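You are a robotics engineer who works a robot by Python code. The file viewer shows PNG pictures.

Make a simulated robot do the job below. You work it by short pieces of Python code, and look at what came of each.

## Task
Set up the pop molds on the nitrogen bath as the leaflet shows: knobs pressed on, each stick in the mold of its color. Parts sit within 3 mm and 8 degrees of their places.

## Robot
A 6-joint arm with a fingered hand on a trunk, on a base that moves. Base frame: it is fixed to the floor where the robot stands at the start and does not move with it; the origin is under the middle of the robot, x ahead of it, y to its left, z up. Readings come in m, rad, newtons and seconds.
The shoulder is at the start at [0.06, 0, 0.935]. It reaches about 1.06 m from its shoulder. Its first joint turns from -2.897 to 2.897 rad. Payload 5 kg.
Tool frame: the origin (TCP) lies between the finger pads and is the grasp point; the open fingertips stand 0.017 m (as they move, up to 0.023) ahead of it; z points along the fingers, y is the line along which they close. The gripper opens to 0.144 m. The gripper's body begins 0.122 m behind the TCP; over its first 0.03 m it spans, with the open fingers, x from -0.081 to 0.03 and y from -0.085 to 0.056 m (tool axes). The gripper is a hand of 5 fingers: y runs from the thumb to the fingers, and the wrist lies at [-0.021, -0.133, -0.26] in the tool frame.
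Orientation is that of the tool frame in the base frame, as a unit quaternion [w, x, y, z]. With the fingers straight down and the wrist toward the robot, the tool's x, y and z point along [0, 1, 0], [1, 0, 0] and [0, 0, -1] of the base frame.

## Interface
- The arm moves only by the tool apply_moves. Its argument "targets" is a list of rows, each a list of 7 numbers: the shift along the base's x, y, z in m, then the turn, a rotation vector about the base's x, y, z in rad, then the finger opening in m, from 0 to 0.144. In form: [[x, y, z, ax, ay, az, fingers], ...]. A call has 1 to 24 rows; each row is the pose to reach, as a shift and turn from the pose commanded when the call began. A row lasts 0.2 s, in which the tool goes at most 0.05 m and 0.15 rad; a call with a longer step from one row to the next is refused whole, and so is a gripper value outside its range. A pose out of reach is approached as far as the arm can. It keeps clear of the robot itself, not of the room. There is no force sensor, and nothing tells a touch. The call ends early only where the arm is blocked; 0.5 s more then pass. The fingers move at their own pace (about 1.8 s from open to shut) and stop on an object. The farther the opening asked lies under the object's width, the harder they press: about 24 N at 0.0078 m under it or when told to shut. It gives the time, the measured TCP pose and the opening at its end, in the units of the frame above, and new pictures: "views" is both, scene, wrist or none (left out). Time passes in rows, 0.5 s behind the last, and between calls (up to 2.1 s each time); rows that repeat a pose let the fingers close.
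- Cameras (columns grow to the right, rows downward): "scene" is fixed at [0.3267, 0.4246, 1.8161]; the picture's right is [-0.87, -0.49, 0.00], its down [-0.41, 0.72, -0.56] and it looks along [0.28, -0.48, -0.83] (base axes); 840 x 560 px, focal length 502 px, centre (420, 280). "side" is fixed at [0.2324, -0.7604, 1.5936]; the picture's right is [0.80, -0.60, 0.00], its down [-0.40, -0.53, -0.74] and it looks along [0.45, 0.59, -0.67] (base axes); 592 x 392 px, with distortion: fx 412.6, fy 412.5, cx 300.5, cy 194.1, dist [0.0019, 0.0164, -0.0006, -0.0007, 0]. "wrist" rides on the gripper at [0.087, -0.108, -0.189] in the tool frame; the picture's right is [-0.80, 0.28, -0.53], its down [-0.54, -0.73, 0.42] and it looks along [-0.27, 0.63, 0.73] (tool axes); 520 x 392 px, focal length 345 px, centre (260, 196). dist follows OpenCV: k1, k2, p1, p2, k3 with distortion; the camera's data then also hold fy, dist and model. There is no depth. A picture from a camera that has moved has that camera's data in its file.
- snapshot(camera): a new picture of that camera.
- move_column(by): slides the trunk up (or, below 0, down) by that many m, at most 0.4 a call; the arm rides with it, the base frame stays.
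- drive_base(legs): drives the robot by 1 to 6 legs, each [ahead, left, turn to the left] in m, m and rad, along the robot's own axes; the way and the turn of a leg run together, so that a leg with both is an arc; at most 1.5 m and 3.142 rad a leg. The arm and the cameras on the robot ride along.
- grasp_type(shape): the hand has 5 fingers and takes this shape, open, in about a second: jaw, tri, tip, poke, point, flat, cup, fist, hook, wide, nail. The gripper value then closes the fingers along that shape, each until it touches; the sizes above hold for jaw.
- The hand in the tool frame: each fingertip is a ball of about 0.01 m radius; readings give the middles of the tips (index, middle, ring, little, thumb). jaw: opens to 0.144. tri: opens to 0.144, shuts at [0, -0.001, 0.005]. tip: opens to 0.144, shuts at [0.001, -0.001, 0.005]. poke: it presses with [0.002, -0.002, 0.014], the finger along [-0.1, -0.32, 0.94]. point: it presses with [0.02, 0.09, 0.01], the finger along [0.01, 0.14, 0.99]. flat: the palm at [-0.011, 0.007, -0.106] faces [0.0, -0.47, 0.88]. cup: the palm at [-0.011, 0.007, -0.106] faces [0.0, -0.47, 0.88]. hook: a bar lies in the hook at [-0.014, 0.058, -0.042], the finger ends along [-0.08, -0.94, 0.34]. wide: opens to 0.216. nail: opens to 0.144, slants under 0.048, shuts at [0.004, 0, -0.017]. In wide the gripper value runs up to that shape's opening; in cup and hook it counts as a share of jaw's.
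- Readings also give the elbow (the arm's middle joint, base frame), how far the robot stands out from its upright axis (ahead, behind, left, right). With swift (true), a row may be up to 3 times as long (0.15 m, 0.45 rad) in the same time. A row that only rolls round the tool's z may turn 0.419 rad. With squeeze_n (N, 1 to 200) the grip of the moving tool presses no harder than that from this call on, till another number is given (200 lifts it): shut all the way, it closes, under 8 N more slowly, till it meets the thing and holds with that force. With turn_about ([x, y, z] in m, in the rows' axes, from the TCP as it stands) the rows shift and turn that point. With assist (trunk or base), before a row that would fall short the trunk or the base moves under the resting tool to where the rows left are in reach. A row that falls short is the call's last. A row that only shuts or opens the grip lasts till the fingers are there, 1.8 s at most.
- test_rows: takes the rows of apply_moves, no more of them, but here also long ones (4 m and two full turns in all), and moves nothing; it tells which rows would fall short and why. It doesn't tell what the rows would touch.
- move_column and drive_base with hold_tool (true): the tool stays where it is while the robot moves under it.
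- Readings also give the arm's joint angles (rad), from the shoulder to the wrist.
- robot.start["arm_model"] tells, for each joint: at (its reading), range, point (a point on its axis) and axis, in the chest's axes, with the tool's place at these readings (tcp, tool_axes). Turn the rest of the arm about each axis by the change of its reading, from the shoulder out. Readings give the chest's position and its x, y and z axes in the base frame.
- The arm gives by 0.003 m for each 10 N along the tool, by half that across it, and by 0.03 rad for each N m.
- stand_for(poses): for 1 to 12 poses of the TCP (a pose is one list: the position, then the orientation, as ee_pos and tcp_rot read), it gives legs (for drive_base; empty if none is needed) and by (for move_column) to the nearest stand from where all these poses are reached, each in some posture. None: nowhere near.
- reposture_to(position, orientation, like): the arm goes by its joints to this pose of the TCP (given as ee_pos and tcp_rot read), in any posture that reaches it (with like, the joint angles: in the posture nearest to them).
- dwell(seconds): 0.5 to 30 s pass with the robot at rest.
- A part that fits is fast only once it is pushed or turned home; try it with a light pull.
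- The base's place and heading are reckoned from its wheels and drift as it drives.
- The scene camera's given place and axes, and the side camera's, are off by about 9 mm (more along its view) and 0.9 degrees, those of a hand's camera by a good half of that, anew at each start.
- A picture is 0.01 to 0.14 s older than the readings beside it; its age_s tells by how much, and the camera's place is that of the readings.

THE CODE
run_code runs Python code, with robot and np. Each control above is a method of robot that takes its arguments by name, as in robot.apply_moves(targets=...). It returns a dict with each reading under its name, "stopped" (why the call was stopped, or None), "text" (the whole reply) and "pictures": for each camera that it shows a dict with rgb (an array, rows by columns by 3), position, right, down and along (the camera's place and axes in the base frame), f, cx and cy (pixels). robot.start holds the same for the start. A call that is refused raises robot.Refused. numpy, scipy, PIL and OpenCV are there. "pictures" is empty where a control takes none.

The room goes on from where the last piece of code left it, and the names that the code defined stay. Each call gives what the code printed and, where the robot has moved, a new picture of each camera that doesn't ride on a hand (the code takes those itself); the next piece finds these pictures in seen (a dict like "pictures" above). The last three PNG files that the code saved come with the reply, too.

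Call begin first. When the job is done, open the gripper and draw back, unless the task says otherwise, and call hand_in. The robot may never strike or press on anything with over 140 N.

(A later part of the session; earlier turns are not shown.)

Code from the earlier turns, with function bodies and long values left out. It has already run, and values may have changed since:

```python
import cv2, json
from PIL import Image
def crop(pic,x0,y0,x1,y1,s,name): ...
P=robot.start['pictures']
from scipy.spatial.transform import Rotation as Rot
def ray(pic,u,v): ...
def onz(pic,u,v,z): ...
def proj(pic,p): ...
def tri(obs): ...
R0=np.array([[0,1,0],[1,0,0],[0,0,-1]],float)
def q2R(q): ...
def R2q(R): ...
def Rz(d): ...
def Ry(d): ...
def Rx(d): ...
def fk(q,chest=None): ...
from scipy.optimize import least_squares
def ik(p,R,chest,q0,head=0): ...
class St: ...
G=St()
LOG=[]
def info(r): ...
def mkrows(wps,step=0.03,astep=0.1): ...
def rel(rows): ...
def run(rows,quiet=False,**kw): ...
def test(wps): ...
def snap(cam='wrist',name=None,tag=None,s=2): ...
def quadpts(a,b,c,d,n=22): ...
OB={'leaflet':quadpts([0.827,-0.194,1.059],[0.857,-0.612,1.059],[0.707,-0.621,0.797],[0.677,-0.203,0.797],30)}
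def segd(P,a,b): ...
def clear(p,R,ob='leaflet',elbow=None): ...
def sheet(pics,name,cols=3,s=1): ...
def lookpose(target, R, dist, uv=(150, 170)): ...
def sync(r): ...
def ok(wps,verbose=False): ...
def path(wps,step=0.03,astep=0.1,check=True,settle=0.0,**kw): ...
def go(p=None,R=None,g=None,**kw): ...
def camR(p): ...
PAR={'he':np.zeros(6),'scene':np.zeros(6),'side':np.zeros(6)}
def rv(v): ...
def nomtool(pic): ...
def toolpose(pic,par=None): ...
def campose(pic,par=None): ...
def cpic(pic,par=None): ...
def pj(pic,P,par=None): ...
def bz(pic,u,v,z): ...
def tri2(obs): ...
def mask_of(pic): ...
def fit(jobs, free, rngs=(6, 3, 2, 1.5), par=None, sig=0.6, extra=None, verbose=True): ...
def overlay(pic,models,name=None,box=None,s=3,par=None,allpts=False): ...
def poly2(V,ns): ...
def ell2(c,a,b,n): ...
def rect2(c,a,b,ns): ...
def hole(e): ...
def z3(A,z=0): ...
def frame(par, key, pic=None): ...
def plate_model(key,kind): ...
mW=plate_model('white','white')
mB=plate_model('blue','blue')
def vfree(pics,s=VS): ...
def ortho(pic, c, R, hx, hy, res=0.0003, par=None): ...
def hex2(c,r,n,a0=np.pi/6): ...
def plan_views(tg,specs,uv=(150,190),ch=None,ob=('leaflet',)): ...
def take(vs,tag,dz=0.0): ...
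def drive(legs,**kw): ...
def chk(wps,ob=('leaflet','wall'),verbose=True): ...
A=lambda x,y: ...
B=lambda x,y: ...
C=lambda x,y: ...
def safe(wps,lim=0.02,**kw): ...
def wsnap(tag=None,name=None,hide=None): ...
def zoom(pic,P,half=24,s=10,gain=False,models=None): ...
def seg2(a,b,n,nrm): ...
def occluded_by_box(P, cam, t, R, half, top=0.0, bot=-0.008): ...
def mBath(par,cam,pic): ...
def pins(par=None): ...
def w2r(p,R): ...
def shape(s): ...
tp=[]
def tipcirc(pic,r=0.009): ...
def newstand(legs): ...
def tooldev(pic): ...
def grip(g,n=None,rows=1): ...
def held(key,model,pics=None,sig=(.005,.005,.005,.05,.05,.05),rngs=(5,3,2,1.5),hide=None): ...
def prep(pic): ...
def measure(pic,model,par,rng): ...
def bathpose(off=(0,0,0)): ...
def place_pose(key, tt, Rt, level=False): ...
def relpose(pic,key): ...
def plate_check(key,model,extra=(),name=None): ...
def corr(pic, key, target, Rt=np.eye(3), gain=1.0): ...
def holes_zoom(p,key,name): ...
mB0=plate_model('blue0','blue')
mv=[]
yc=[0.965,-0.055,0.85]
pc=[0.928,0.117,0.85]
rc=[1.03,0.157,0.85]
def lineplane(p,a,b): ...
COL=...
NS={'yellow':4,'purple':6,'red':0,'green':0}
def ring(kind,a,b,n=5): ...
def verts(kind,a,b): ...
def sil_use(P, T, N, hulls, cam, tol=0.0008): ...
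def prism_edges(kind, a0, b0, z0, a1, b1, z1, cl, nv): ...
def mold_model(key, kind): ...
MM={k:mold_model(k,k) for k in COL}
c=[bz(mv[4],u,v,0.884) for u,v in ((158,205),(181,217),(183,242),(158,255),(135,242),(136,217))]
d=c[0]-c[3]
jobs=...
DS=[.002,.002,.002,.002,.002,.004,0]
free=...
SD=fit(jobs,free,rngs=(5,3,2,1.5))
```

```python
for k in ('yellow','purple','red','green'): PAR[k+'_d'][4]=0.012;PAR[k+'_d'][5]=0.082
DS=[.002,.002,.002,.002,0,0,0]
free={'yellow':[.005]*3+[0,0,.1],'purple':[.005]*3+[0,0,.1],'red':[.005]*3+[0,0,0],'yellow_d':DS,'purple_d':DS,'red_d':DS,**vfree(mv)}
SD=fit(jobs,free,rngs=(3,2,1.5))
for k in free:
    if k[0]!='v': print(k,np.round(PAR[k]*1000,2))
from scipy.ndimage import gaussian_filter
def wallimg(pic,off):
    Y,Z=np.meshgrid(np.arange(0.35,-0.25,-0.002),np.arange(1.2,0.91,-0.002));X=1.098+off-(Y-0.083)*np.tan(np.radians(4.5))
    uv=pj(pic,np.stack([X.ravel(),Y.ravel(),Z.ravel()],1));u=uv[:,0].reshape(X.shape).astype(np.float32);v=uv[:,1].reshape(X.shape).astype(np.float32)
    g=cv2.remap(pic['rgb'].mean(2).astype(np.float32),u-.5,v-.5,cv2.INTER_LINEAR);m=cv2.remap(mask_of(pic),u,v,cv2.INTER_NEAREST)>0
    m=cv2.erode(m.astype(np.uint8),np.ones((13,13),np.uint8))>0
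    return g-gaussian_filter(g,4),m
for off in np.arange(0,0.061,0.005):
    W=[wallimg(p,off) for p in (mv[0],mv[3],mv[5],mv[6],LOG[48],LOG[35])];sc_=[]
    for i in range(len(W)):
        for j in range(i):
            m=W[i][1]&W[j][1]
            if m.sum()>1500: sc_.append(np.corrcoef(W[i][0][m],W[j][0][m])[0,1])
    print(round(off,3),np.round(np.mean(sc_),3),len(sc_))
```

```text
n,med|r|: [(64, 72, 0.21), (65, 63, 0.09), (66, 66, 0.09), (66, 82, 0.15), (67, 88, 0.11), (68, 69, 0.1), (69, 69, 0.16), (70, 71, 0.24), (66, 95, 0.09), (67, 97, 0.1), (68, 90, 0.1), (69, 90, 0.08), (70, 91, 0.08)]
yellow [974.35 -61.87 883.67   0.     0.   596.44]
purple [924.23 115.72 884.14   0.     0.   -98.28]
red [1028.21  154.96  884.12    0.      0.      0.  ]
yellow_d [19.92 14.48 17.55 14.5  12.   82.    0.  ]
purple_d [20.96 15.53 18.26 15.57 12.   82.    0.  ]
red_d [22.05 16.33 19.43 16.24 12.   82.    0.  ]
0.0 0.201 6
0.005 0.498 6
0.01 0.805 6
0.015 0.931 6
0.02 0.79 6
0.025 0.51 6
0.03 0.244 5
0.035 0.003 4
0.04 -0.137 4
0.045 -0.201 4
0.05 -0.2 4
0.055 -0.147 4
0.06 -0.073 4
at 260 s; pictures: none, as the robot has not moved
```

```python
OB['wall']=quadpts([1.080,0.5,0.8],[1.171,-0.65,0.8],[1.171,-0.65,1.4],[1.080,0.5,1.4],70)
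def toolray(pic,u,v):
    o,d=ray(cpic(pic),u,v);t,R=toolpose(pic);return R.T@(o-t),R.T@d
for n,(u,v) in {'DIP':(260,185),'PIP':(280,155),'MCP':(352,112),'back':(375,88)}.items():
    o,d=toolray(tp[1],u,v);print(n,[np.round(o+d*(x-o[0])/d[0],3) for x in (0.018,0.022,0.026)])
# calibrate the fixed cameras on the first pictures
S0=dict(P['scene']);S0.update(cam='scene',id=9001);D0=dict(P['side']);D0.update(cam='side',id=9002,hide=[[(0,140),(100,200),(225,205),(275,260),(275,300),(0,392)]])
PAR['scene']=np.zeros(6);PAR['side']=np.zeros(6)
def ptfit(cam,pic,pairs):
    def f(x):
        par=dict(PAR);par[cam]=x;return np.r_[np.concatenate([pj(pic,P_,par)-uv for P_,uv in pairs]),x[:3]/0.009,x[3:]/0.015]
    PAR[cam]=least_squares(f,PAR[cam]).x;print(cam,PAR[cam],np.round(f(PAR[cam])[:-6],1))
tw,Rw=frame(PAR,'white');tb0,Rb0=frame(PAR,'blue0')
W3={'white_h1':tw+Rw@[0,-.137,0],'white_h2':tw+Rw@[0,.137,0],'blue_h2':tb0+Rb0@[0,.137,0],'red_top':PAR['red'][:3],'purple_top':PAR['purple'][:3]}
ptfit('scene',S0,[(W3[k],np.array(pts_[0])) for k,pts_ in {'white_h1':((340+551/6,270+153/6),),'white_h2':((340+216/6,270+767/6),),'blue_h2':((340+462/6,270+874/6),),'red_top':((170+91/3,220+254/3),),'purple_top':((170+237/3,220+274/3),)}.items()])
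ptfit('side',D0,[(W3[k],np.array(uv)) for k,uv in {'white_h1':(160+706/6,90+815/6),'white_h2':(160+352/6,90+510/6),'blue_h2':(160+189/6,90+593/6),'red_top':(160+996/6,90+108/6),'purple_top':(160+892/6,90+203/6)}.items()])
fit([(S0,m) for m in (mW,mB0,MM['red'],MM['purple'],MM['yellow'],mBath)],{'scene':[.009]*3+[.015]*3},rngs=(3,2,1.5))
fit([(D0,m) for m in (mW,mB0,MM['red'],MM['purple'])],{'side':[.009]*3+[.015]*3},rngs=(3,2,1.5))
print(PAR['scene'],PAR['side'])
for k,a_,b_ in [('green',(270+980/4,60+633/4),(300+68/4,120+728/4)),('knob2',(270+925/4,60+549/4),(300+313/4,120+860/4)),('knob1',(170+338/3,220+436/3),(160+678/6,90+331/6)),('tl',(270+362/4,60+458/4),(300+238/4,120+42/4)),('tr',(270+686/4,60+36/4),(300+947/4,120+438/4)),('bl',(270+619/4,60+843/4),(300+42/4,120+467/4)),('br',(270+866/4,60+420/4),(300+608/4,120+937/4))]:
    print(k,*tri2([(S0,*a_),(D0,*b_)]))
```

```text
DIP [array([0.018, 0.067, 0.004]), array([ 0.022,  0.056, -0.008]), array([ 0.026,  0.046, -0.02 ])]
PIP [array([ 0.018,  0.089, -0.013]), array([ 0.022,  0.077, -0.024]), array([ 0.026,  0.065, -0.035])]
MCP [array([ 0.018,  0.062, -0.094]), array([ 0.022,  0.052, -0.099]), array([ 0.026,  0.041, -0.105])]
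back [array([ 0.018,  0.067, -0.109]), array([ 0.022,  0.057, -0.114]), array([ 0.026,  0.046, -0.119])]
scene [ 0.0061 -0.0059 -0.0066  0.0107  0.0005  0.0028] [-0.4 -0.  -0.  -0.1 -0.3 -0.   0.   0.   0.6  0.1]
side [-0.002  -0.0008  0.0009 -0.0036 -0.0024  0.0045] [ 0.  -0.  -0.1 -0.  -0.2  0.1  0.1  0.2  0.2 -0.2]
n,med|r|: [(9001, 114, 0.05), (9001, 125, 0.06), (9001, 90, 0.23), (9001, 72, 0.21), (9001, 68, 0.12), (9001, 231, 0.09)]
n,med|r|: [(9002, 114, 0.08), (9002, 59, 0.19), (9002, 75, 0.29), (9002, 57, 0.35)]
[ 0.0042 -0.0001 -0.0147  0.019   0.0013  0.0041] [-0.0054  0.0016  0.0085 -0.0082  0.0012  0.0029]
green [ 0.5346 -0.4077  0.8838] [0.0, 0.0]
knob2 [ 0.6104 -0.5141  0.8235] [0.0005, 0.0005]
knob1 [0.8153 0.1635 0.8207] [0.0007, 0.0007]
tl [ 0.8252 -0.1983  1.0647] [0.0002, 0.0002]
tr [ 0.8552 -0.6166  1.0667] [0.0002, 0.0002]
bl [ 0.6757 -0.2102  0.8078] [0.0003, 0.0003]
br [ 0.7055 -0.6277  0.8064] [0.0014, 0.0014]
at 260 s; pictures: none, as the robot has not moved
```

```python
OB['leaflet']=quadpts([0.8252,-0.198,1.066],[0.8552,-0.617,1.066],[0.7055,-0.628,0.803],[0.6757,-0.210,0.803],30)
def tool_of(key,dyaw=0,off=(0,0,0)):
    t,R=frame(PAR,key);return t+np.array(off),Rz(dyaw)@R@R0
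def hand_hide(pic):
    # polygons that cover the hand, from the fingertip readings
    t,R=toolpose(pic);tips=np.array(pic['fingertips']);uv=pj(pic,tips@R.T+t);polys=[]
    circ=lambda c,r:np.array([(c[0]+r*np.cos(a),c[1]+r*np.sin(a)) for a in np.linspace(0,6.28,16)])
    hull=lambda X:cv2.convexHull(np.vstack(X).astype(np.float32))[:,0,:]
    polys.append(np.array([(345,100),(375,83),(420,85),(520,120),(520,392),(470,392),(462,310),(440,320),(345,380),(320,392),(285,370),(268,330),(276,280),(292,245),(320,213),(290,190),(285,140)]))
    polys.append(hull([circ(uv[0],15),circ((uv[0][0]+18,uv[0][1]-30),20),circ((305,160),27)]))
    if np.linalg.norm(tips[1,2])<0.03: polys.append(hull([circ(uv[1],15),circ((uv[1][0]+18,uv[1][1]-30),20),circ((330,190),20)]))
    polys.append(hull([circ(uv[4],21),circ((uv[4][0]+2,uv[4][1]+20),17),circ((295,325),35)]))
    return polys
def hsnap(tag=None):
    p=wsnap(tag);p['hide']=hand_hide(p);return p
def show(pic,models,name,box=(130,140,350,392),s=4,gam=0.7,mask=True):
    q=dict(pic);img=(255*(pic['rgb']/255.)**gam).astype(np.uint8);q['rgb']=img
    im=overlay(q,models,None,box,s)
    if mask:
        for poly in pic.get('hide',[]): cv2.polylines(im,[((np.array(poly)-box[:2])*s).astype(np.int32)],True,(0,255,255),1)
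    if name: Image.fromarray(im).save(name)
    return im
def servo(key,model,dyaw,off,extra=(),step=0.015,free_yaw=True):
    # move to the offset over the object, look, and report the tool in the object's frame
    pw,Rw=tool_of(key,dyaw,off);p,R=w2r(pw,Rw);go(p+G.bias,R,step=step,settle=0.8,quiet=True)
    q=hsnap('pre');fit([(q,model)]+[(q,m) for m in extra],vfree([q],[0.001]*3+[0.0015]*3),rngs=(4,2,1.5))
    tt,RR=toolpose(q);print(' err mm',np.round((tt-pw)*1000,2),'deg',np.round(np.degrees(Rot.from_matrix(RR@Rw.T).as_rotvec()),2));return q,tt-pw
G.bias=np.zeros(3)
pw,Rw=tool_of('yellow');print(clear(pw,Rw),clear(pw,Rw,'wall'));pw2,Rw2=tool_of('yellow',-90);print(clear(pw2,Rw2),clear(pw2,Rw2,'wall'))
go(g=0.058,quiet=True)
safe([(pw+[-0.02,0.02,0.10],Rw)])
q1,e=servo('yellow',MM['yellow'],0,(0,0,0.06))
q2,e=servo('yellow',MM['yellow'],0,(0,0,0.025))
Image.fromarray(np.hstack([show(q,[MM['yellow']],None,s=3.5) for q in (q1,q2)])).save('a.png')
```

```text
[0.106 0.092 0.041] [0.02  0.208 0.131]
[0.118 0.221 0.14 ] [0.069 0.098 0.138]
min clearances [0.093 0.145 0.101 0.038 0.226 0.15 ]
t 266.6 pos [ 0.9539 -0.0436  0.9833] dp(mm) [-0.4 -1.7 -0.4] dR(deg) [0.   0.   0.13] w 0.0574 q [0.024, 0.489, 0.0, 1.384, 0.274, 0.918, -1.141]  
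n,med|r|: [(71, 59, 0.09)]
 err mm [-1.25 -0.43 -0.94] deg [0.01 0.01 0.14]
n,med|r|: [(72, 0, None)]
 err mm [ 0.11 -0.13 -0.41] deg [-0.01 -0.    0.15]
at 270 s; pictures: scene, side, a.png
```

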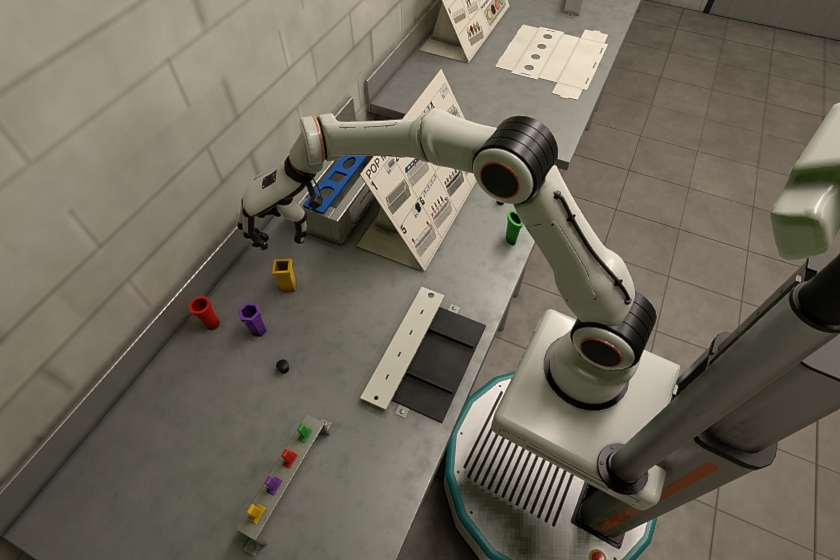

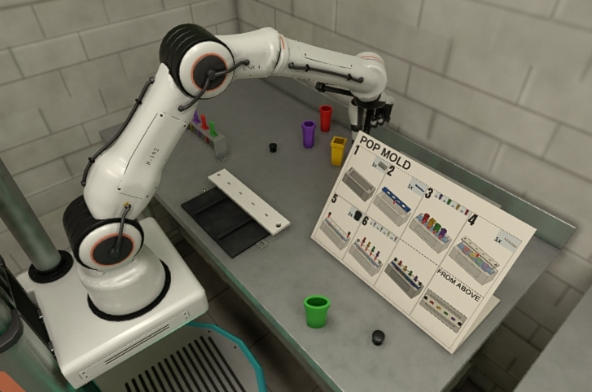

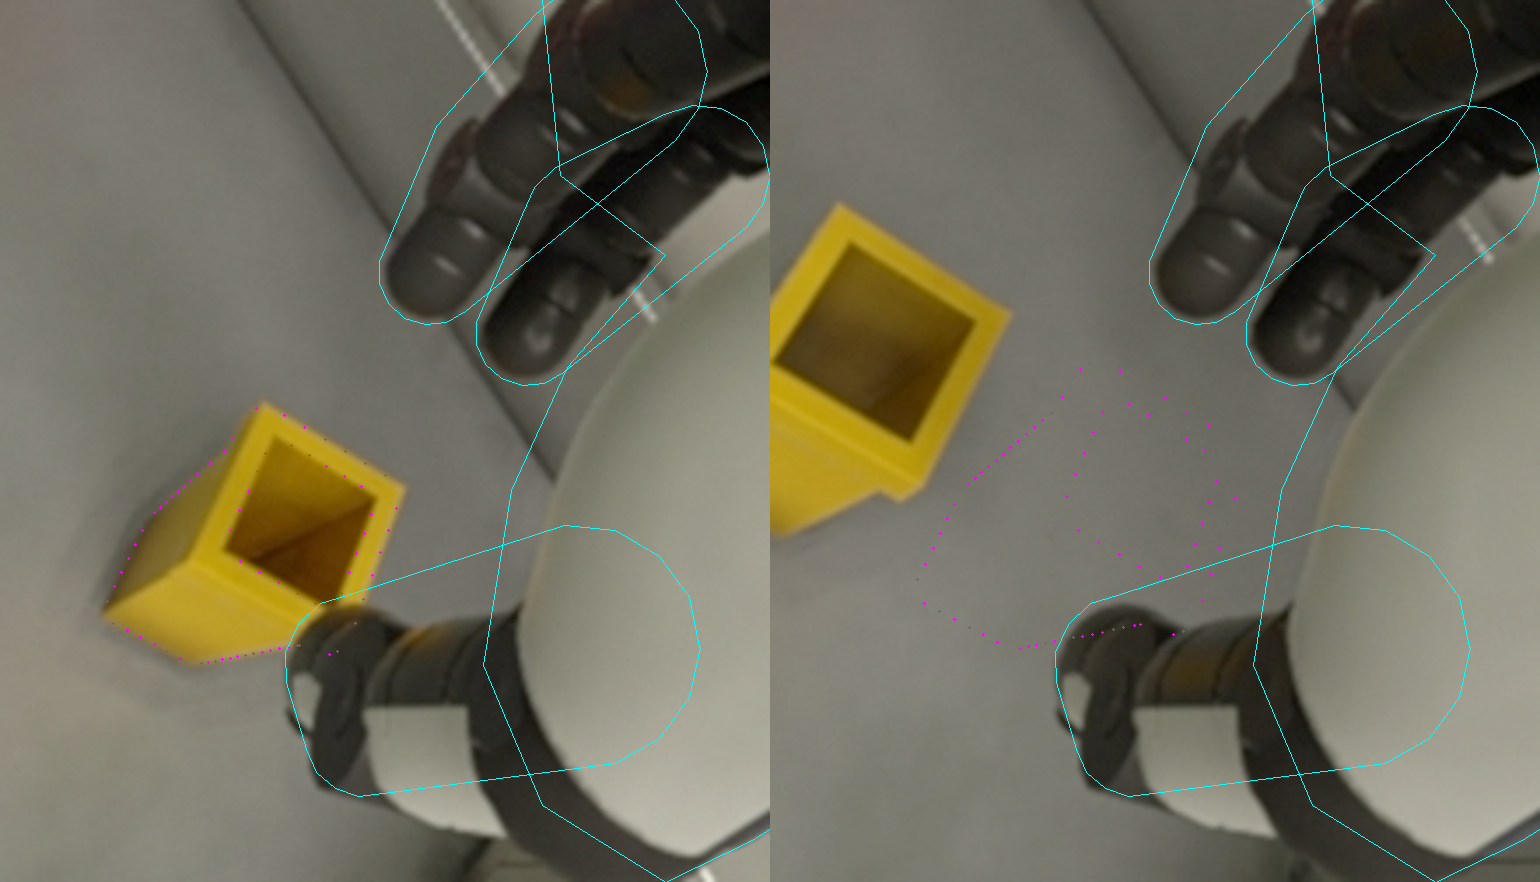

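```python
print(q1['fingertips'],q1['ee_pos'],q2['ee_pos'])
go(G.p+[0,0,0.04],step=0.015,settle=0.8);q3=hsnap('pre')
r=robot.dwell(seconds=2);G.last=r;q4=hsnap('pre')
Sn=snap('scene');Dn=snap('side')
d=np.abs(Sn['rgb'].astype(int)-S0['rgb']).max(2);Image.fromarray(np.clip(d*4,0,255).astype(np.uint8)).save('b.png')
Image.fromarray(np.hstack([overlay(q,[],None,None,1.5) for q in (q3,q4)])).save('a.png')
print(bz(q2,130+(893-770)/3.5,140+340/3.5,0.8838),bz(Sn,283,266,0.8838))
```

```text
[[0.0128, 0.0386, 0.0058], [-0.0127, 0.0393, 0.0058], [-0.0351, -0.0106, -0.078], [-0.0514, -0.0127, -0.088], [-0.0003, -0.0396, 0.004]] [0.9721, -0.0621, 0.9431] [0.9734, -0.0612, 0.9095]
t 271.5 pos [ 0.9744 -0.0623  0.9489] dp(mm) [ 0.8 -0.9 -0.5] dR(deg) [0.   0.02 0.17] w 0.0574 q [0.056, 0.574, 0.0, 1.337, 0.318, 0.895, -1.199]  
[ 0.9416 -0.014   0.8838] [ 0.9372 -0.0157  0.8838]
at 274 s; pictures: scene, side, b.png, a.png
```

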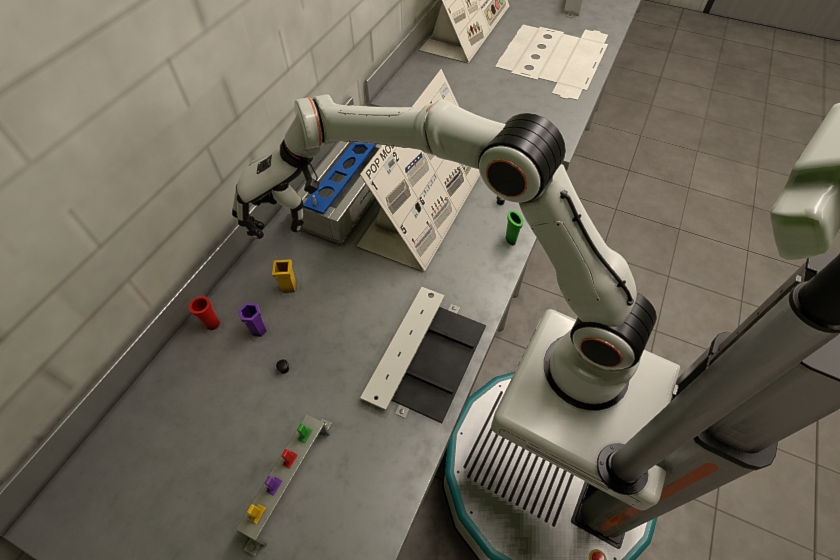

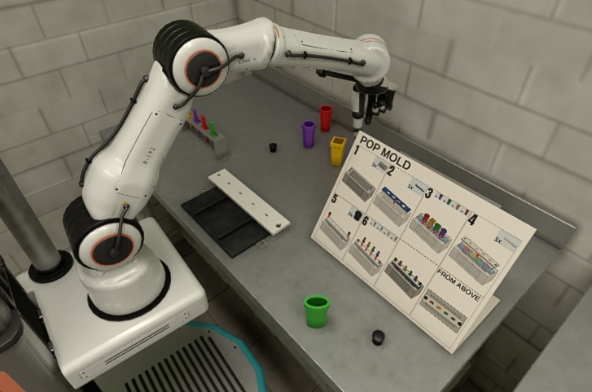

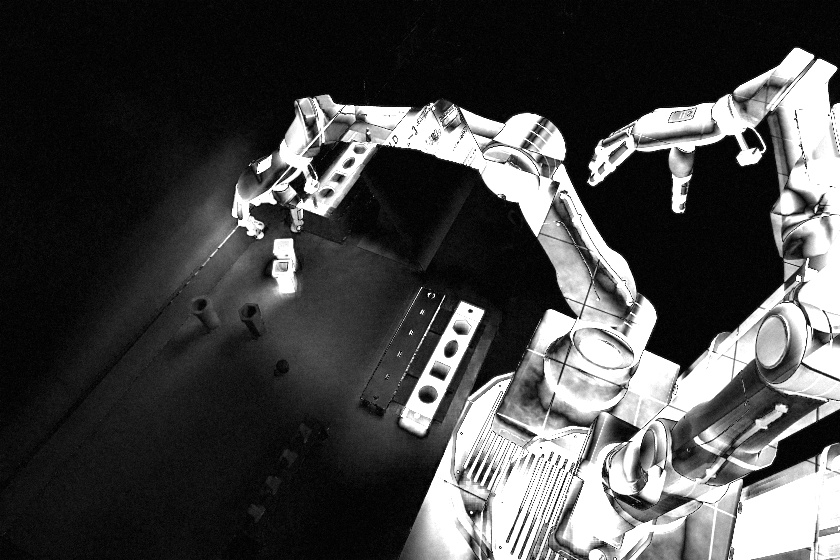

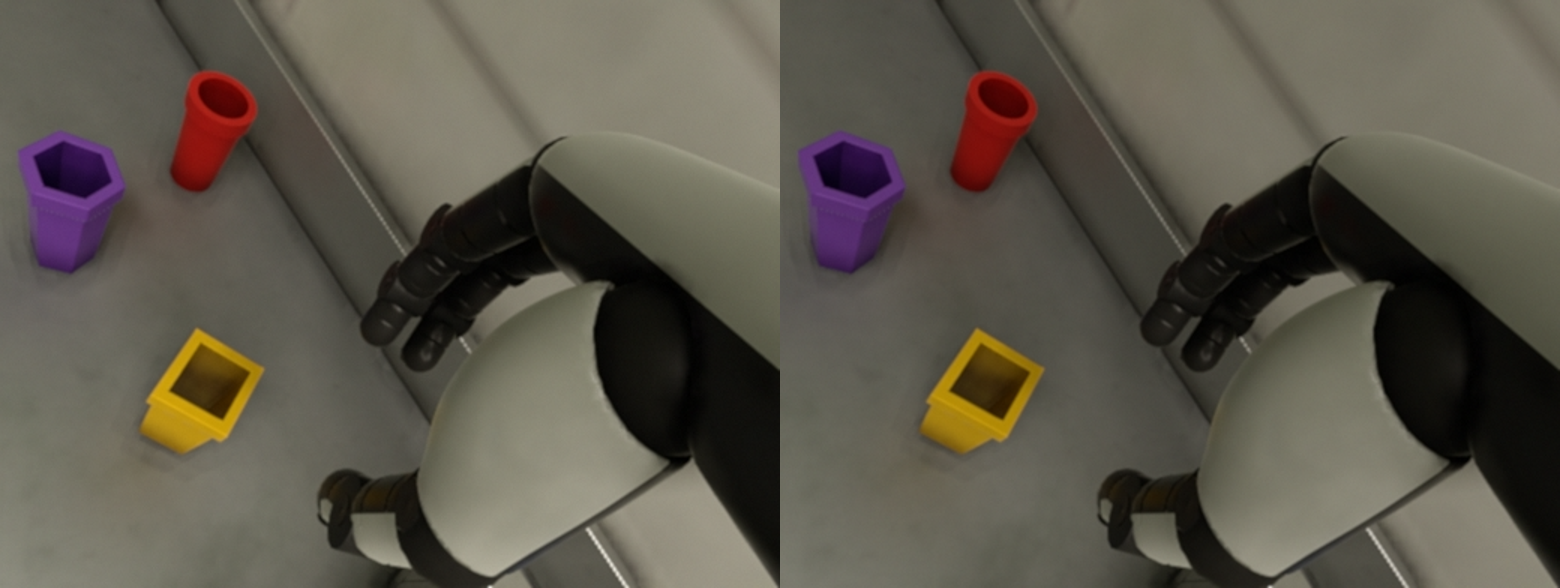

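```python
PAR['yellow0']=PAR['yellow'].copy();PAR['yellow'][:2]=[0.9416,-0.014]
SD=fit([(q,MM['yellow']) for q in (q2,q3,q4)]+[(q,MM[k]) for q in (q2,q3,q4) for k in ('red','purple')],{'yellow':[.005,.005,0,0,0,.1],**vfree([q2,q3,q4])},rngs=(6,3,2,1.5))
print(PAR['yellow'],np.degrees(PAR['yellow'][5]))
def servo(key,model,dyaw,off,extra=(),step=0.015,nmin=15):
    pw,Rw=tool_of(key,dyaw,off);p,R=w2r(pw,Rw);go(p+G.bias,R,step=step,settle=0.8,quiet=True)
    q=hsnap('pre');fit([(q,model)]+[(q,m) for m in extra],vfree([q],[0.001]*3+[0.0015]*3),rngs=(4,2,1.5))
    n=len(measure(q,model,PAR,1.5)[0])
    tt,RR=toolpose(q);print(' err mm',np.round((tt-pw)*1000,2),'deg',np.round(np.degrees(Rot.from_matrix(RR@Rw.T).as_rotvec()),2),'n',n)
    if n<nmin: show(q,[model],'a.png');raise RuntimeError('object not where expected')
    return q,tt-pw
q1,e=servo('yellow',MM['yellow'],0,(0,0,0.06))
q2,e=servo('yellow',MM['yellow'],0,(0,0,0.025))
Image.fromarray(np.hstack([show(q,[MM['yellow']],None,s=3.5) for q in (q1,q2)])).save('a.png')
```

```text
n,med|r|: [(72, 78, 0.65), (73, 80, 0.16), (74, 80, 0.17), (72, 93, 0.12), (72, 80, 0.33), (73, 86, 0.11), (73, 79, 0.21), (74, 86, 0.08), (74, 78, 0.19)]
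[ 0.9381 -0.0124  0.8837  0.      0.      0.5928] 33.96273639850952
n,med|r|: [(77, 60, 0.09)]
 err mm [-1.38 -1.05 -0.6 ] deg [-0.02  0.02  0.3 ] n 60
n,med|r|: [(78, 53, 0.07)]
 err mm [-0.84 -0.89 -0.65] deg [-0.02  0.01  0.32] n 53
at 277 s; pictures: scene, side, a.png
```

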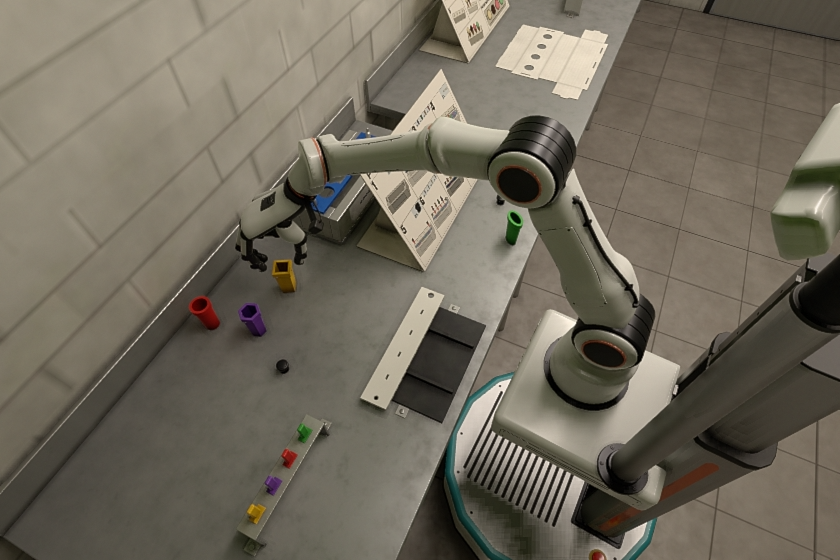

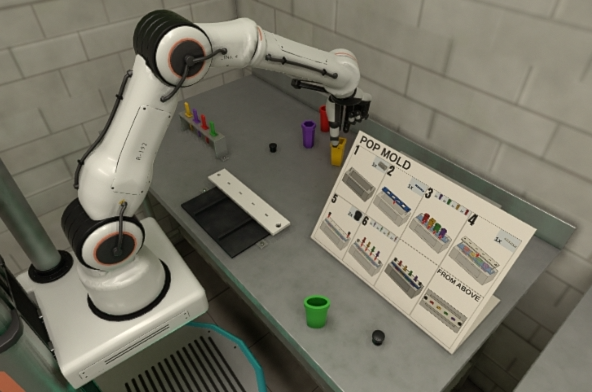

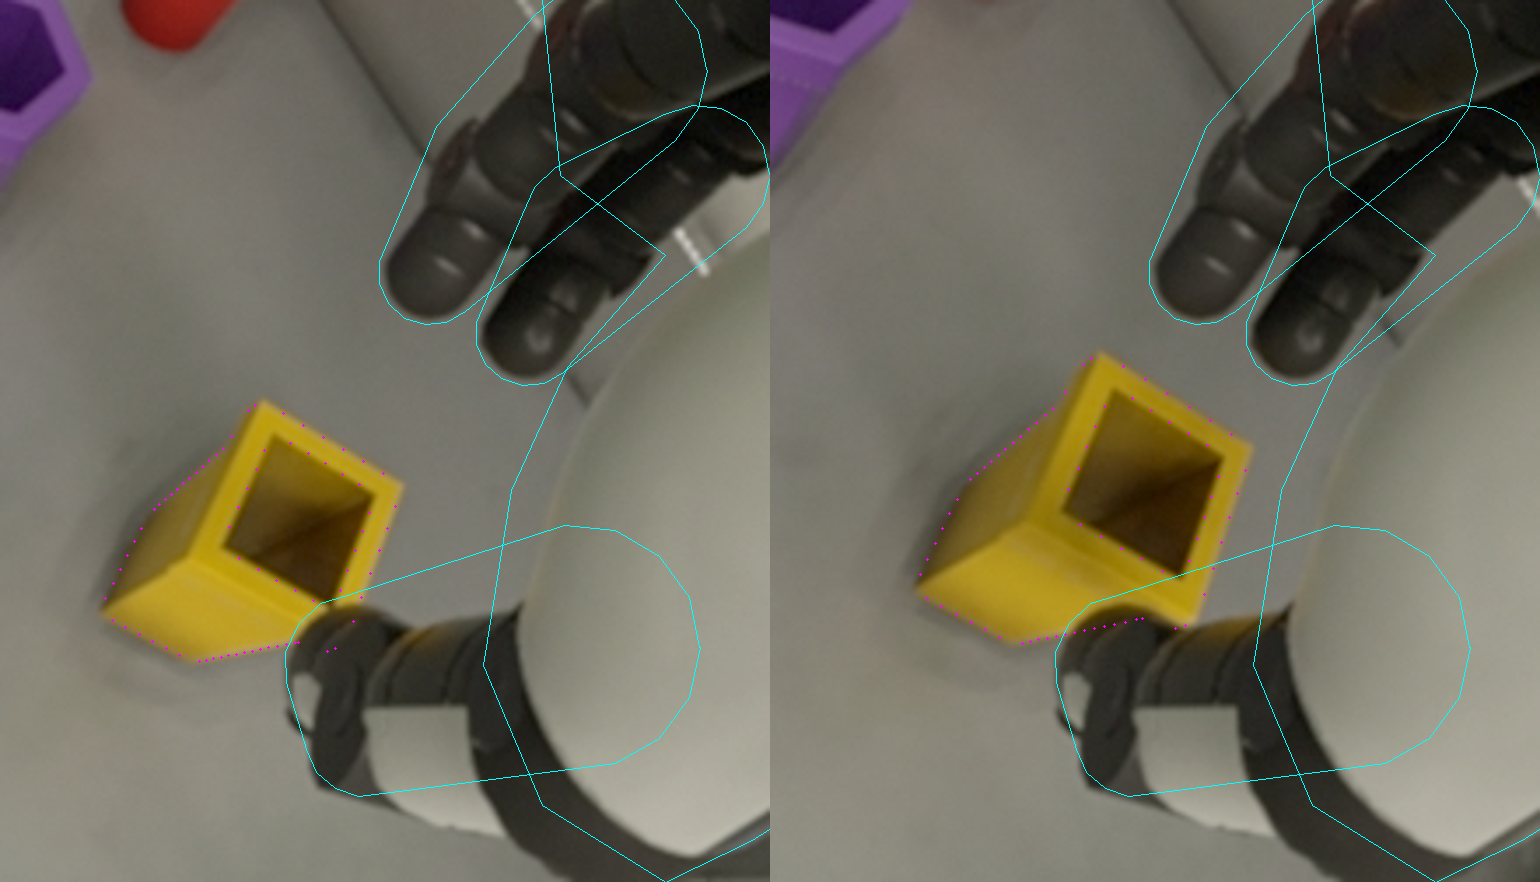

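```python
G.bias=-e*0.8
q,e=servo('yellow',MM['yellow'],0,(0,0,0.0),step=0.006)
grip(0.044);grip(0.0,10,4)
MH={k:mold_model('h_'+k,k) for k in COL}
def heldm(kind,name=None,sig=(.003,.003,.003,.06,.06,.08)):
    q=hsnap('held');key='h_'+kind;s=list(sig)
    if kind=='red': s[5]=0
    SD=fit([(q,MH[kind])],{key:s},rngs=(6,3,2,1.5))
    print(key,np.round(PAR[key][:3]*1000,2),np.round(np.degrees(PAR[key][3:]),2),'sd',np.round(SD[key][:3]*1000,2),np.round(np.degrees(SD[key][3:]),2),'w',G.last['gripper_width'])
    if name: show(q,[MH[kind]],name,(170,170,330,370),5)
    return q
PAR['h_yellow']=np.zeros(6)
q=heldm('yellow','a.png')
go(G.p+[0,0,0.03],step=0.006,settle=1.0);q=heldm('yellow','b.png')
```

```text
n,med|r|: [(79, 46, 0.06)]
 err mm [-0.1   0.17  0.42] deg [-0.04 -0.05  0.27] n 46
w 0.0436 tips [[0.0125, 0.0315, 0.0049], [-0.0133, 0.0323, 0.0063], [-0.0351, -0.0106, -0.078], [-0.0521, -0.0121, -0.0878], [-0.0003, -0.0336, 0.0032]] [-0.0007 -0.0007  0.0004]
w 0.0337 tips [[0.0127, 0.0281, 0.0056], [-0.012, 0.0266, 0.0065], [-0.035, -0.009, -0.0896], [-0.0506, -0.0099, -0.0961], [0.0016, -0.0293, 0.0036]] [-0.0007 -0.0007  0.0004]
n,med|r|: [(80, 34, 0.08)]
h_yellow [-1.25  0.16  0.08] [-1.12  0.08 -1.02] sd [0.62 0.43 1.02] [0.31 0.27 0.79] w 0.0337
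t 283.8 pos [ 0.9376 -0.0122  0.9149] dp(mm) [-0.5 -1.1 -0. ] dR(deg) [0.   0.02 0.38] w 0.0337 q [-0.026, 0.499, 0.0, 1.543, 0.407, 0.717, -1.159]  
n,med|r|: [(81, 43, 0.1)]
h_yellow [-1.38  0.23  0.29] [-1.21  0.14 -1.01] sd [0.55 0.41 0.98] [0.2  0.24 0.69] w 0.0337
at 284 s; pictures: scene, side, a.png, b.png
```

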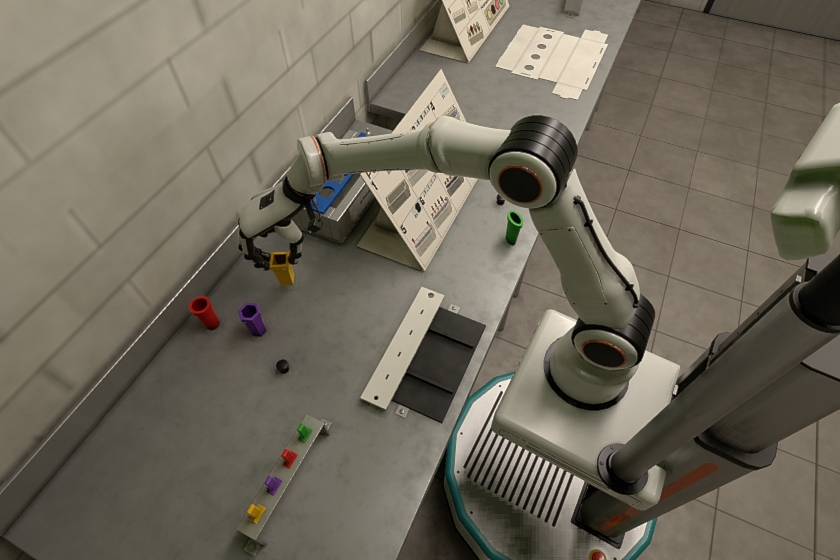

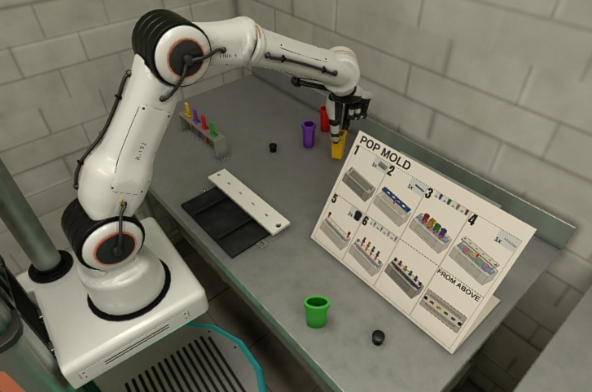

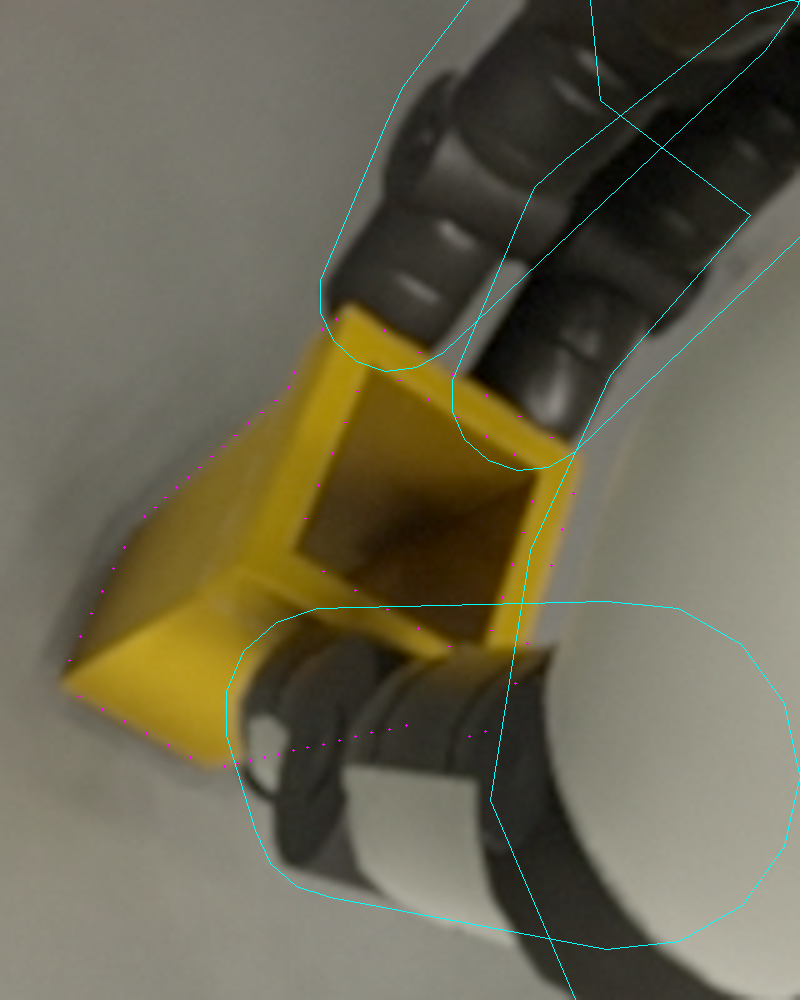

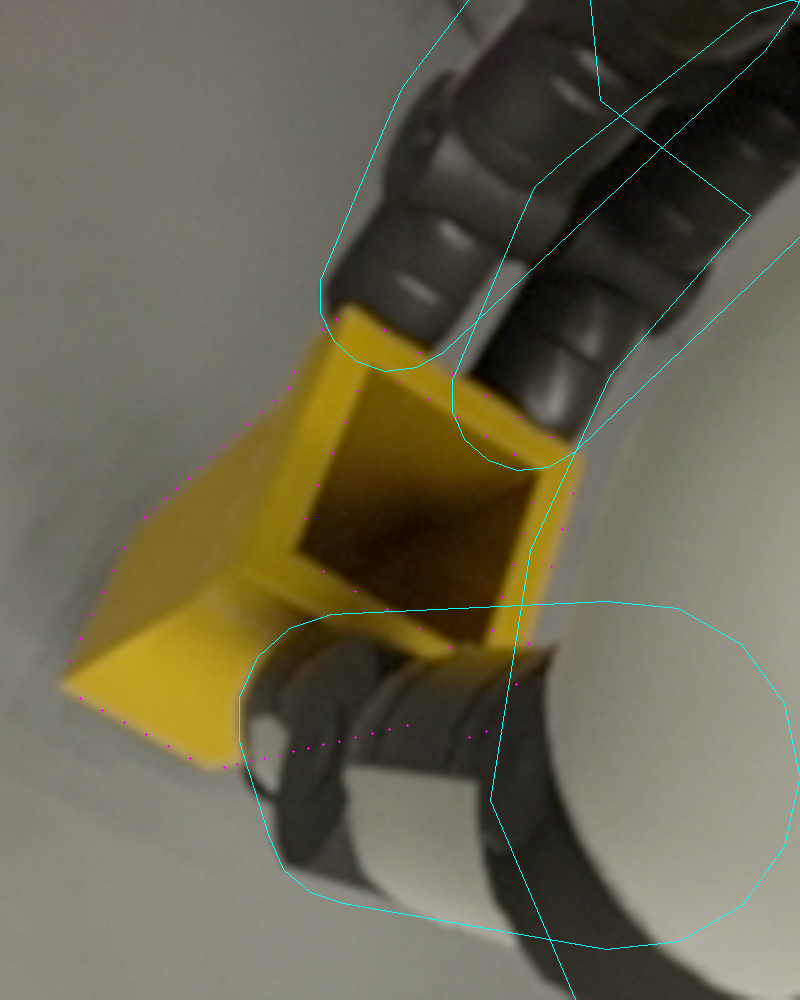

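```python
circ_=lambda c,r:np.array([(c[0]+r*np.cos(a),c[1]+r*np.sin(a)) for a in np.linspace(0,6.28,16)])
hull_=lambda X:cv2.convexHull(np.vstack(X).astype(np.float32))[:,0,:]
def thumb_hide(pic):
    t,R=toolpose(pic);uv=pj(pic,np.array(pic['fingertips'])@R.T+t)[4]
    return [np.array([(302,230),(286,256),(278,295),(270,330),(285,370),(320,392),(345,380),(440,320),(462,310),(470,392),(520,392),(520,120),(340,200)]),hull_([circ_(uv,19),circ_((uv[0]+2,uv[1]+18),17),circ_((290,uv[1]+14),29)])]
def view(pic,hide): 
    q=dict(pic);q['hide']=hide;return q
def mold_hull(pic,key,kind,zlow=None,grow=3):
    t,R=frame(PAR,key,pic);af,ai,at,ab,hf,H,e=PAR[kind+'_d'];e=e if kind=='green' else 0
    z=-H if zlow is None else max(-H,zlow);al=at+(ab-at)*(-z-hf)/(H-hf)
    V=[z3(verts(kind,af,af+e),0),z3(verts(kind,af,af+e),-hf)]+([z3(verts(kind,al,al+e),z)] if z<-hf else [])
    uv=pj(pic,np.vstack(V)@R.T+t);return hull_([uv+grow*np.array(d) for d in ((1,0),(-1,0),(0,1),(0,-1))])
HOLE={'red':1.5,'yellow':0.5,'green':-0.5,'purple':-1.5};SEATED=[]
def holepos(kind,z=0): 
    t,R=frame(PAR,'blue');return t+R@[0,HOLE[kind]*0.058,z],R
def mold_check(kind,name=None):
    key='h_'+kind;q=hsnap('hover');q['occ']=['blue'];th,Rh=holepos(kind)
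    s=[.002,.002,.0007,.04,.04,.06 if kind!='red' else 0]
    ztop=frame(PAR,key,q)[0][2]-th[2];q['zmin']={key:-ztop+0.003}
    qm=view(q,thumb_hide(q));fit([(qm,MH[kind])],{key:s},rngs=(4,2,1.5),verbose=False)
    qp=view(q,q['hide']+[mold_hull(q,key,kind,-ztop)]+[mold_hull(q,k,k,-0.012) for k in SEATED])
    SD=fit([(qm,MH[kind]),(qp,mB),(qp,mBath)],{key:s,**vfree([q],[0.001]*3+[0.0015]*3)},rngs=(3,2,1.5))
    t,R=frame(PAR,key,q);tr=(t-th)@Rh;Rr=Rh.T@R
    print(key,np.round(PAR[key][:3]*1000,2),np.round(np.degrees(PAR[key][3:]),2),'v',np.round(PAR['v%d'%q['id']]*1000,1))
    print(' top',np.round(tr*1000,2),'bottom',np.round((tr+Rr@[0,0,-0.082])*1000,2),'deg',np.round(np.degrees(Rot.from_matrix(Rr).as_rotvec()),2))
    if name: show(qp,[MH[kind],mB,mBath],name,(60,130,350,392),4)
    return q,tr,Rr
def corr2(pic,key,tw,Rw,free_yaw=False,rot=True):
    t,R=frame(PAR,key,pic);dR=Rw@R.T
    if free_yaw:
        a=np.cross(R[:,2],Rw[:,2]);dR=rv(a)
    if not rot: dR=np.eye(3)
    tt,RR=toolpose(pic);tn=tw+dR@(tt-t)
    return pic['cp']+(tn-tt),dR@pic['cR']
G.bias=np.zeros(3)
th,Rh=holepos('yellow',0.135)
pp,Rp=w2r(*place_pose('h_yellow',th,Rh))
safe([(G.p+[0,0,0.11],None),([0.965,-0.12,pp[2]],Rp),(pp,Rp)],step=0.025,settle=0.8)
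q,_,_=mold_check('yellow','a.png')
pp,Rp=corr2(q,'h_yellow',*holepos('yellow',0.090));safe([(pp,Rp)],step=0.01,settle=0.8)
q,_,_=mold_check('yellow','b.png')
```

```text
min clearances [0.051 0.137 0.087 0.051 0.223 0.162]
t 288.5 pos [ 0.9782 -0.3014  1.0386] dp(mm) [-2.2 -1.4  0.4] dR(deg) [ 0.33 -0.13  0.13] w 0.0349 q [0.356, 0.569, 0.0, 1.129, 0.103, 1.035, -0.887]  
n,med|r|: [(82, 54, 0.13), (82, 77, 0.2), (82, 84, 0.2)]
h_yellow [-1.31 -0.15  0.29] [ 0.31 -0.16 -1.28] v [ 0.   0.3 -0.3 -0.   0.3 -0.4]
 top [ -1.96  -1.01 135.28] bottom [-1.33  1.53 53.33] deg [ 1.77 -0.44 -0.18]
min clearances [0.053 0.092 0.07  0.054 0.22  0.159]
t 290.3 pos [ 0.98   -0.3004  0.9937] dp(mm) [-2.3 -1.5  0.8] dR(deg) [ 0.16 -0.03 -0.21] w 0.0349 q [0.34, 0.583, 0.0, 1.213, 0.126, 0.909, -0.871]  
n,med|r|: [(83, 51, 0.11), (83, 64, 0.22), (83, 79, 0.27)]
h_yellow [-1.25 -0.16  0.23] [ 0.14 -0.13 -1.19] v [ 0.6  0.4  0.  -0.3  0.1  0.5]
 top [ 0.81  0.   89.4 ] bottom [ 0.62 -0.4   7.4 ] deg [-0.28  0.13 -0.14]
at 290 s; pictures: scene, side, a.png, b.png
```

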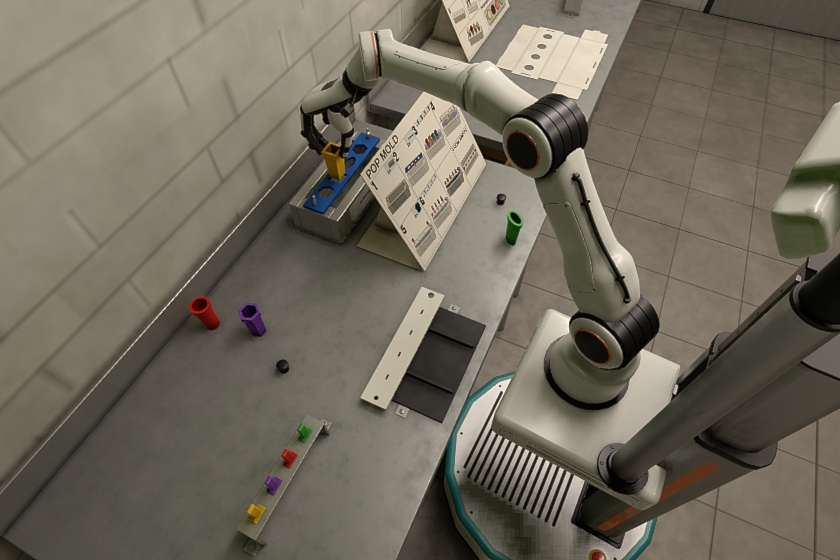

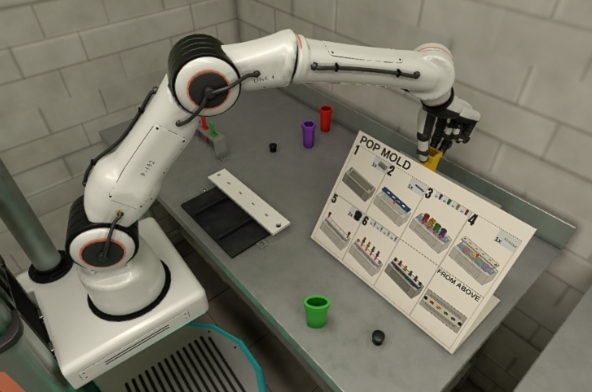

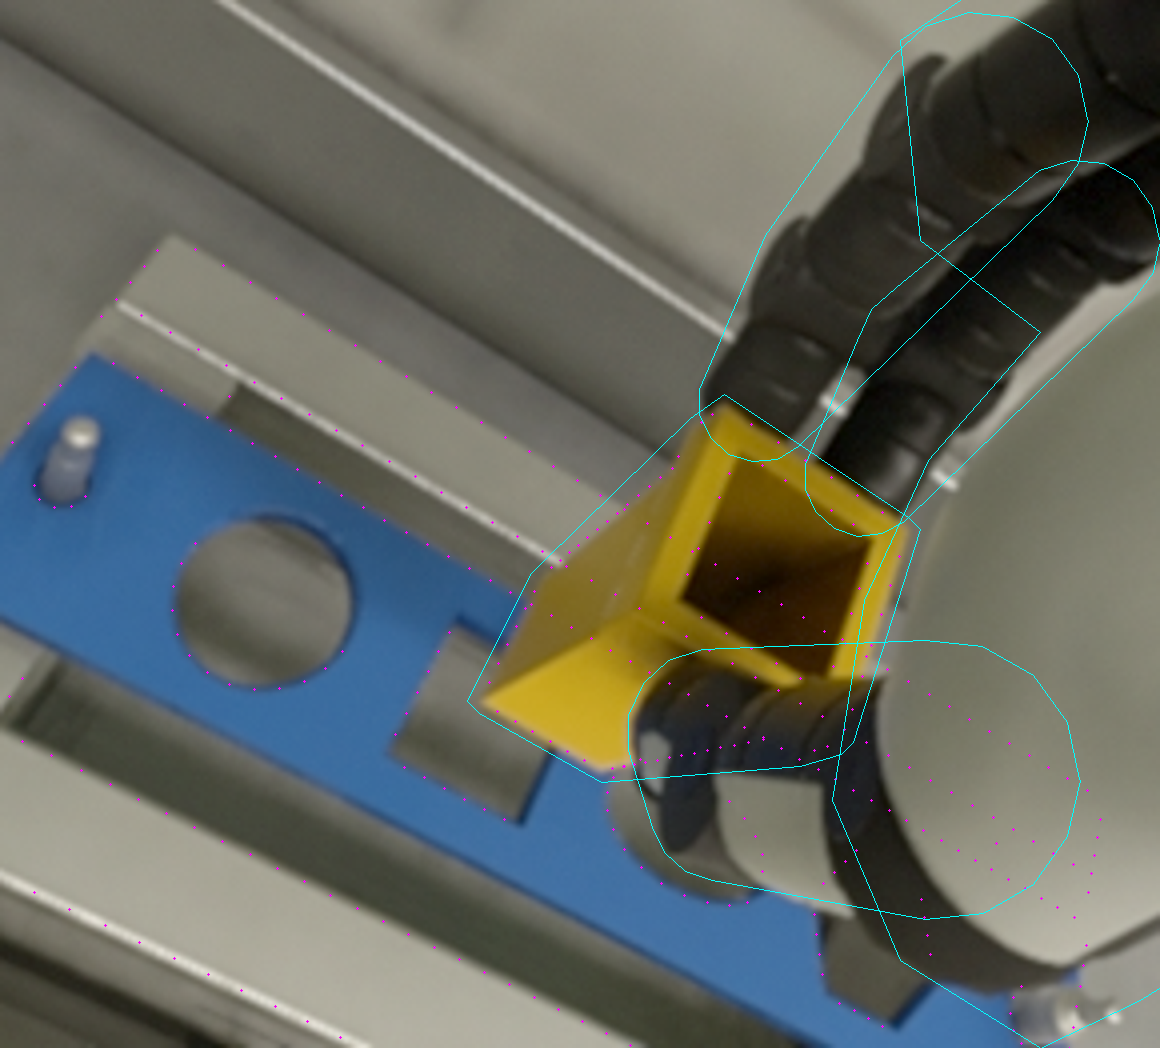

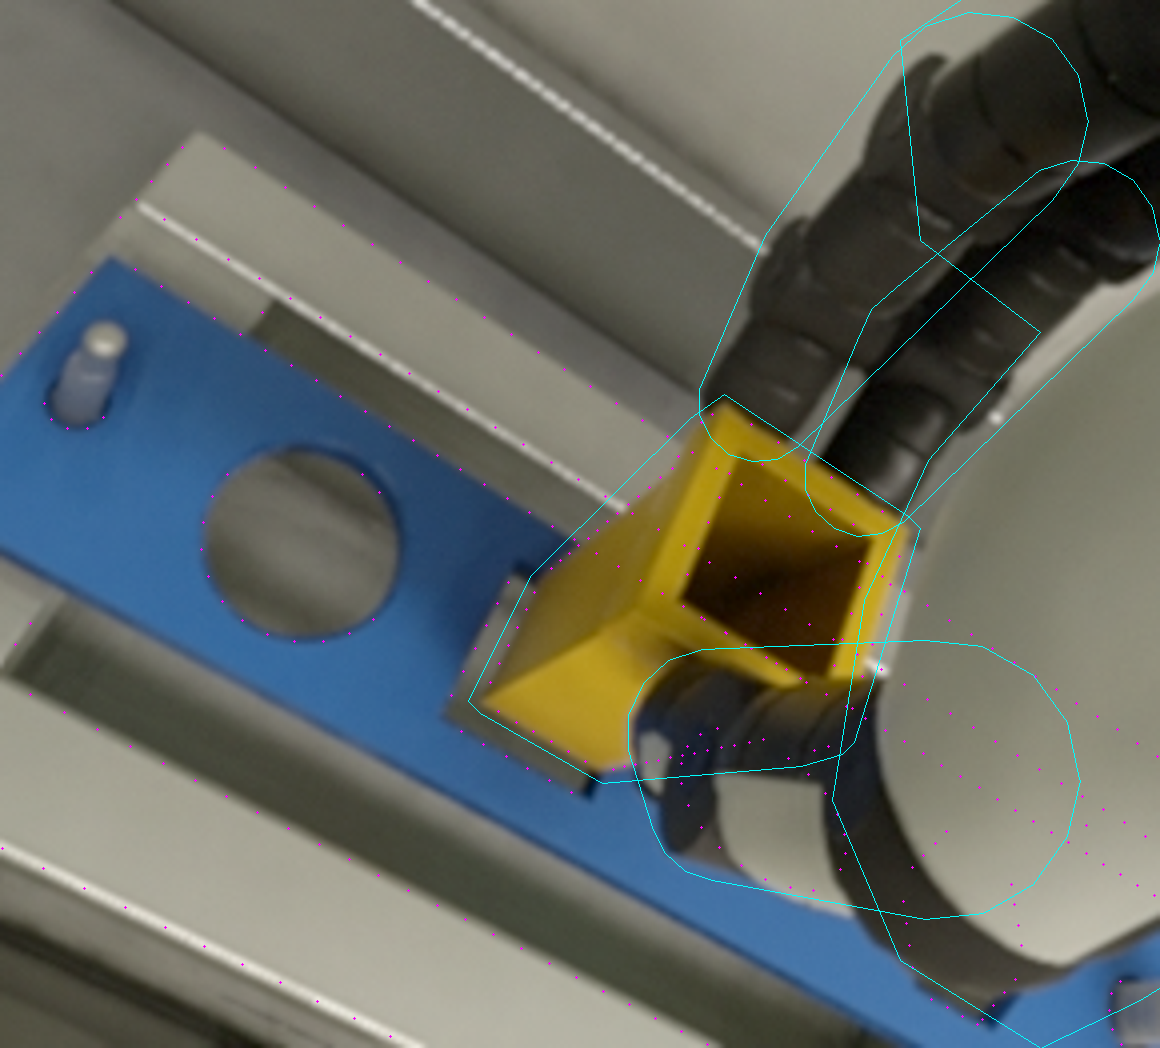

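```python
def lower_mold(kind,q):
    key='h_'+kind
    pp,Rp=corr2(q,key,*holepos(kind,0.050),rot=False);safe([(pp,Rp)],0.012,step=0.006,settle=0.6)
    q,tr,Rr=mold_check(kind)
    assert np.abs(tr[:2]).max()<0.003 and abs(PAR[key][2])<0.003
    pp,Rp=corr2(q,key,*holepos(kind,0.018),rot=False);safe([(pp,Rp)],0.012,step=0.004,settle=0.6)
    q,tr,Rr=mold_check(kind,'a.png');return q,tr,Rr
q,tr,Rr=lower_mold('yellow',q)
```

```text
min clearances [0.054 0.055 0.044 0.055 0.22  0.16 ]
t 292.4 pos [ 0.9802 -0.2995  0.9544] dp(mm) [-1.3 -0.6  0.9] dR(deg) [ 0.16 -0.03 -0.21] w 0.0349 q [0.339, 0.604, 0.0, 1.278, 0.185, 0.817, -0.89]  
n,med|r|: [(84, 34, 0.08), (84, 65, 0.29), (84, 78, 0.32)]
h_yellow [-1.22 -0.32  0.27] [-0.15  0.41 -0.99] v [ 0.3 -0.3  0.5 -0.3  0.6  0.8]
 top [ 0.27  0.1  50.62] bottom [ -0.69  -0.73 -31.37] deg [-0.58  0.68  0.06]
min clearances [0.054 0.028 0.024 0.055 0.221 0.16 ]
t 295.1 pos [ 0.9814 -0.3008  0.921 ] dp(mm) [ 0.2 -1.8  0.1] dR(deg) [ 0.16 -0.03 -0.21] w 0.0349 q [0.34, 0.632, 0.0, 1.318, 0.241, 0.744, -0.915]  
n,med|r|: [(85, 27, 0.05), (85, 61, 0.3), (85, 77, 0.34)]
h_yellow [-1.19 -0.4   0.18] [ 0.13  0.14 -1.18] v [ 0.1 -0.3 -0.2  0.4  0.7 -0.1]
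 top [ 0.56 -0.46 17.57] bottom [ -0.07  -0.85 -64.43] deg [-0.27  0.44 -0.12]
at 295 s; pictures: scene, side, a.png
```

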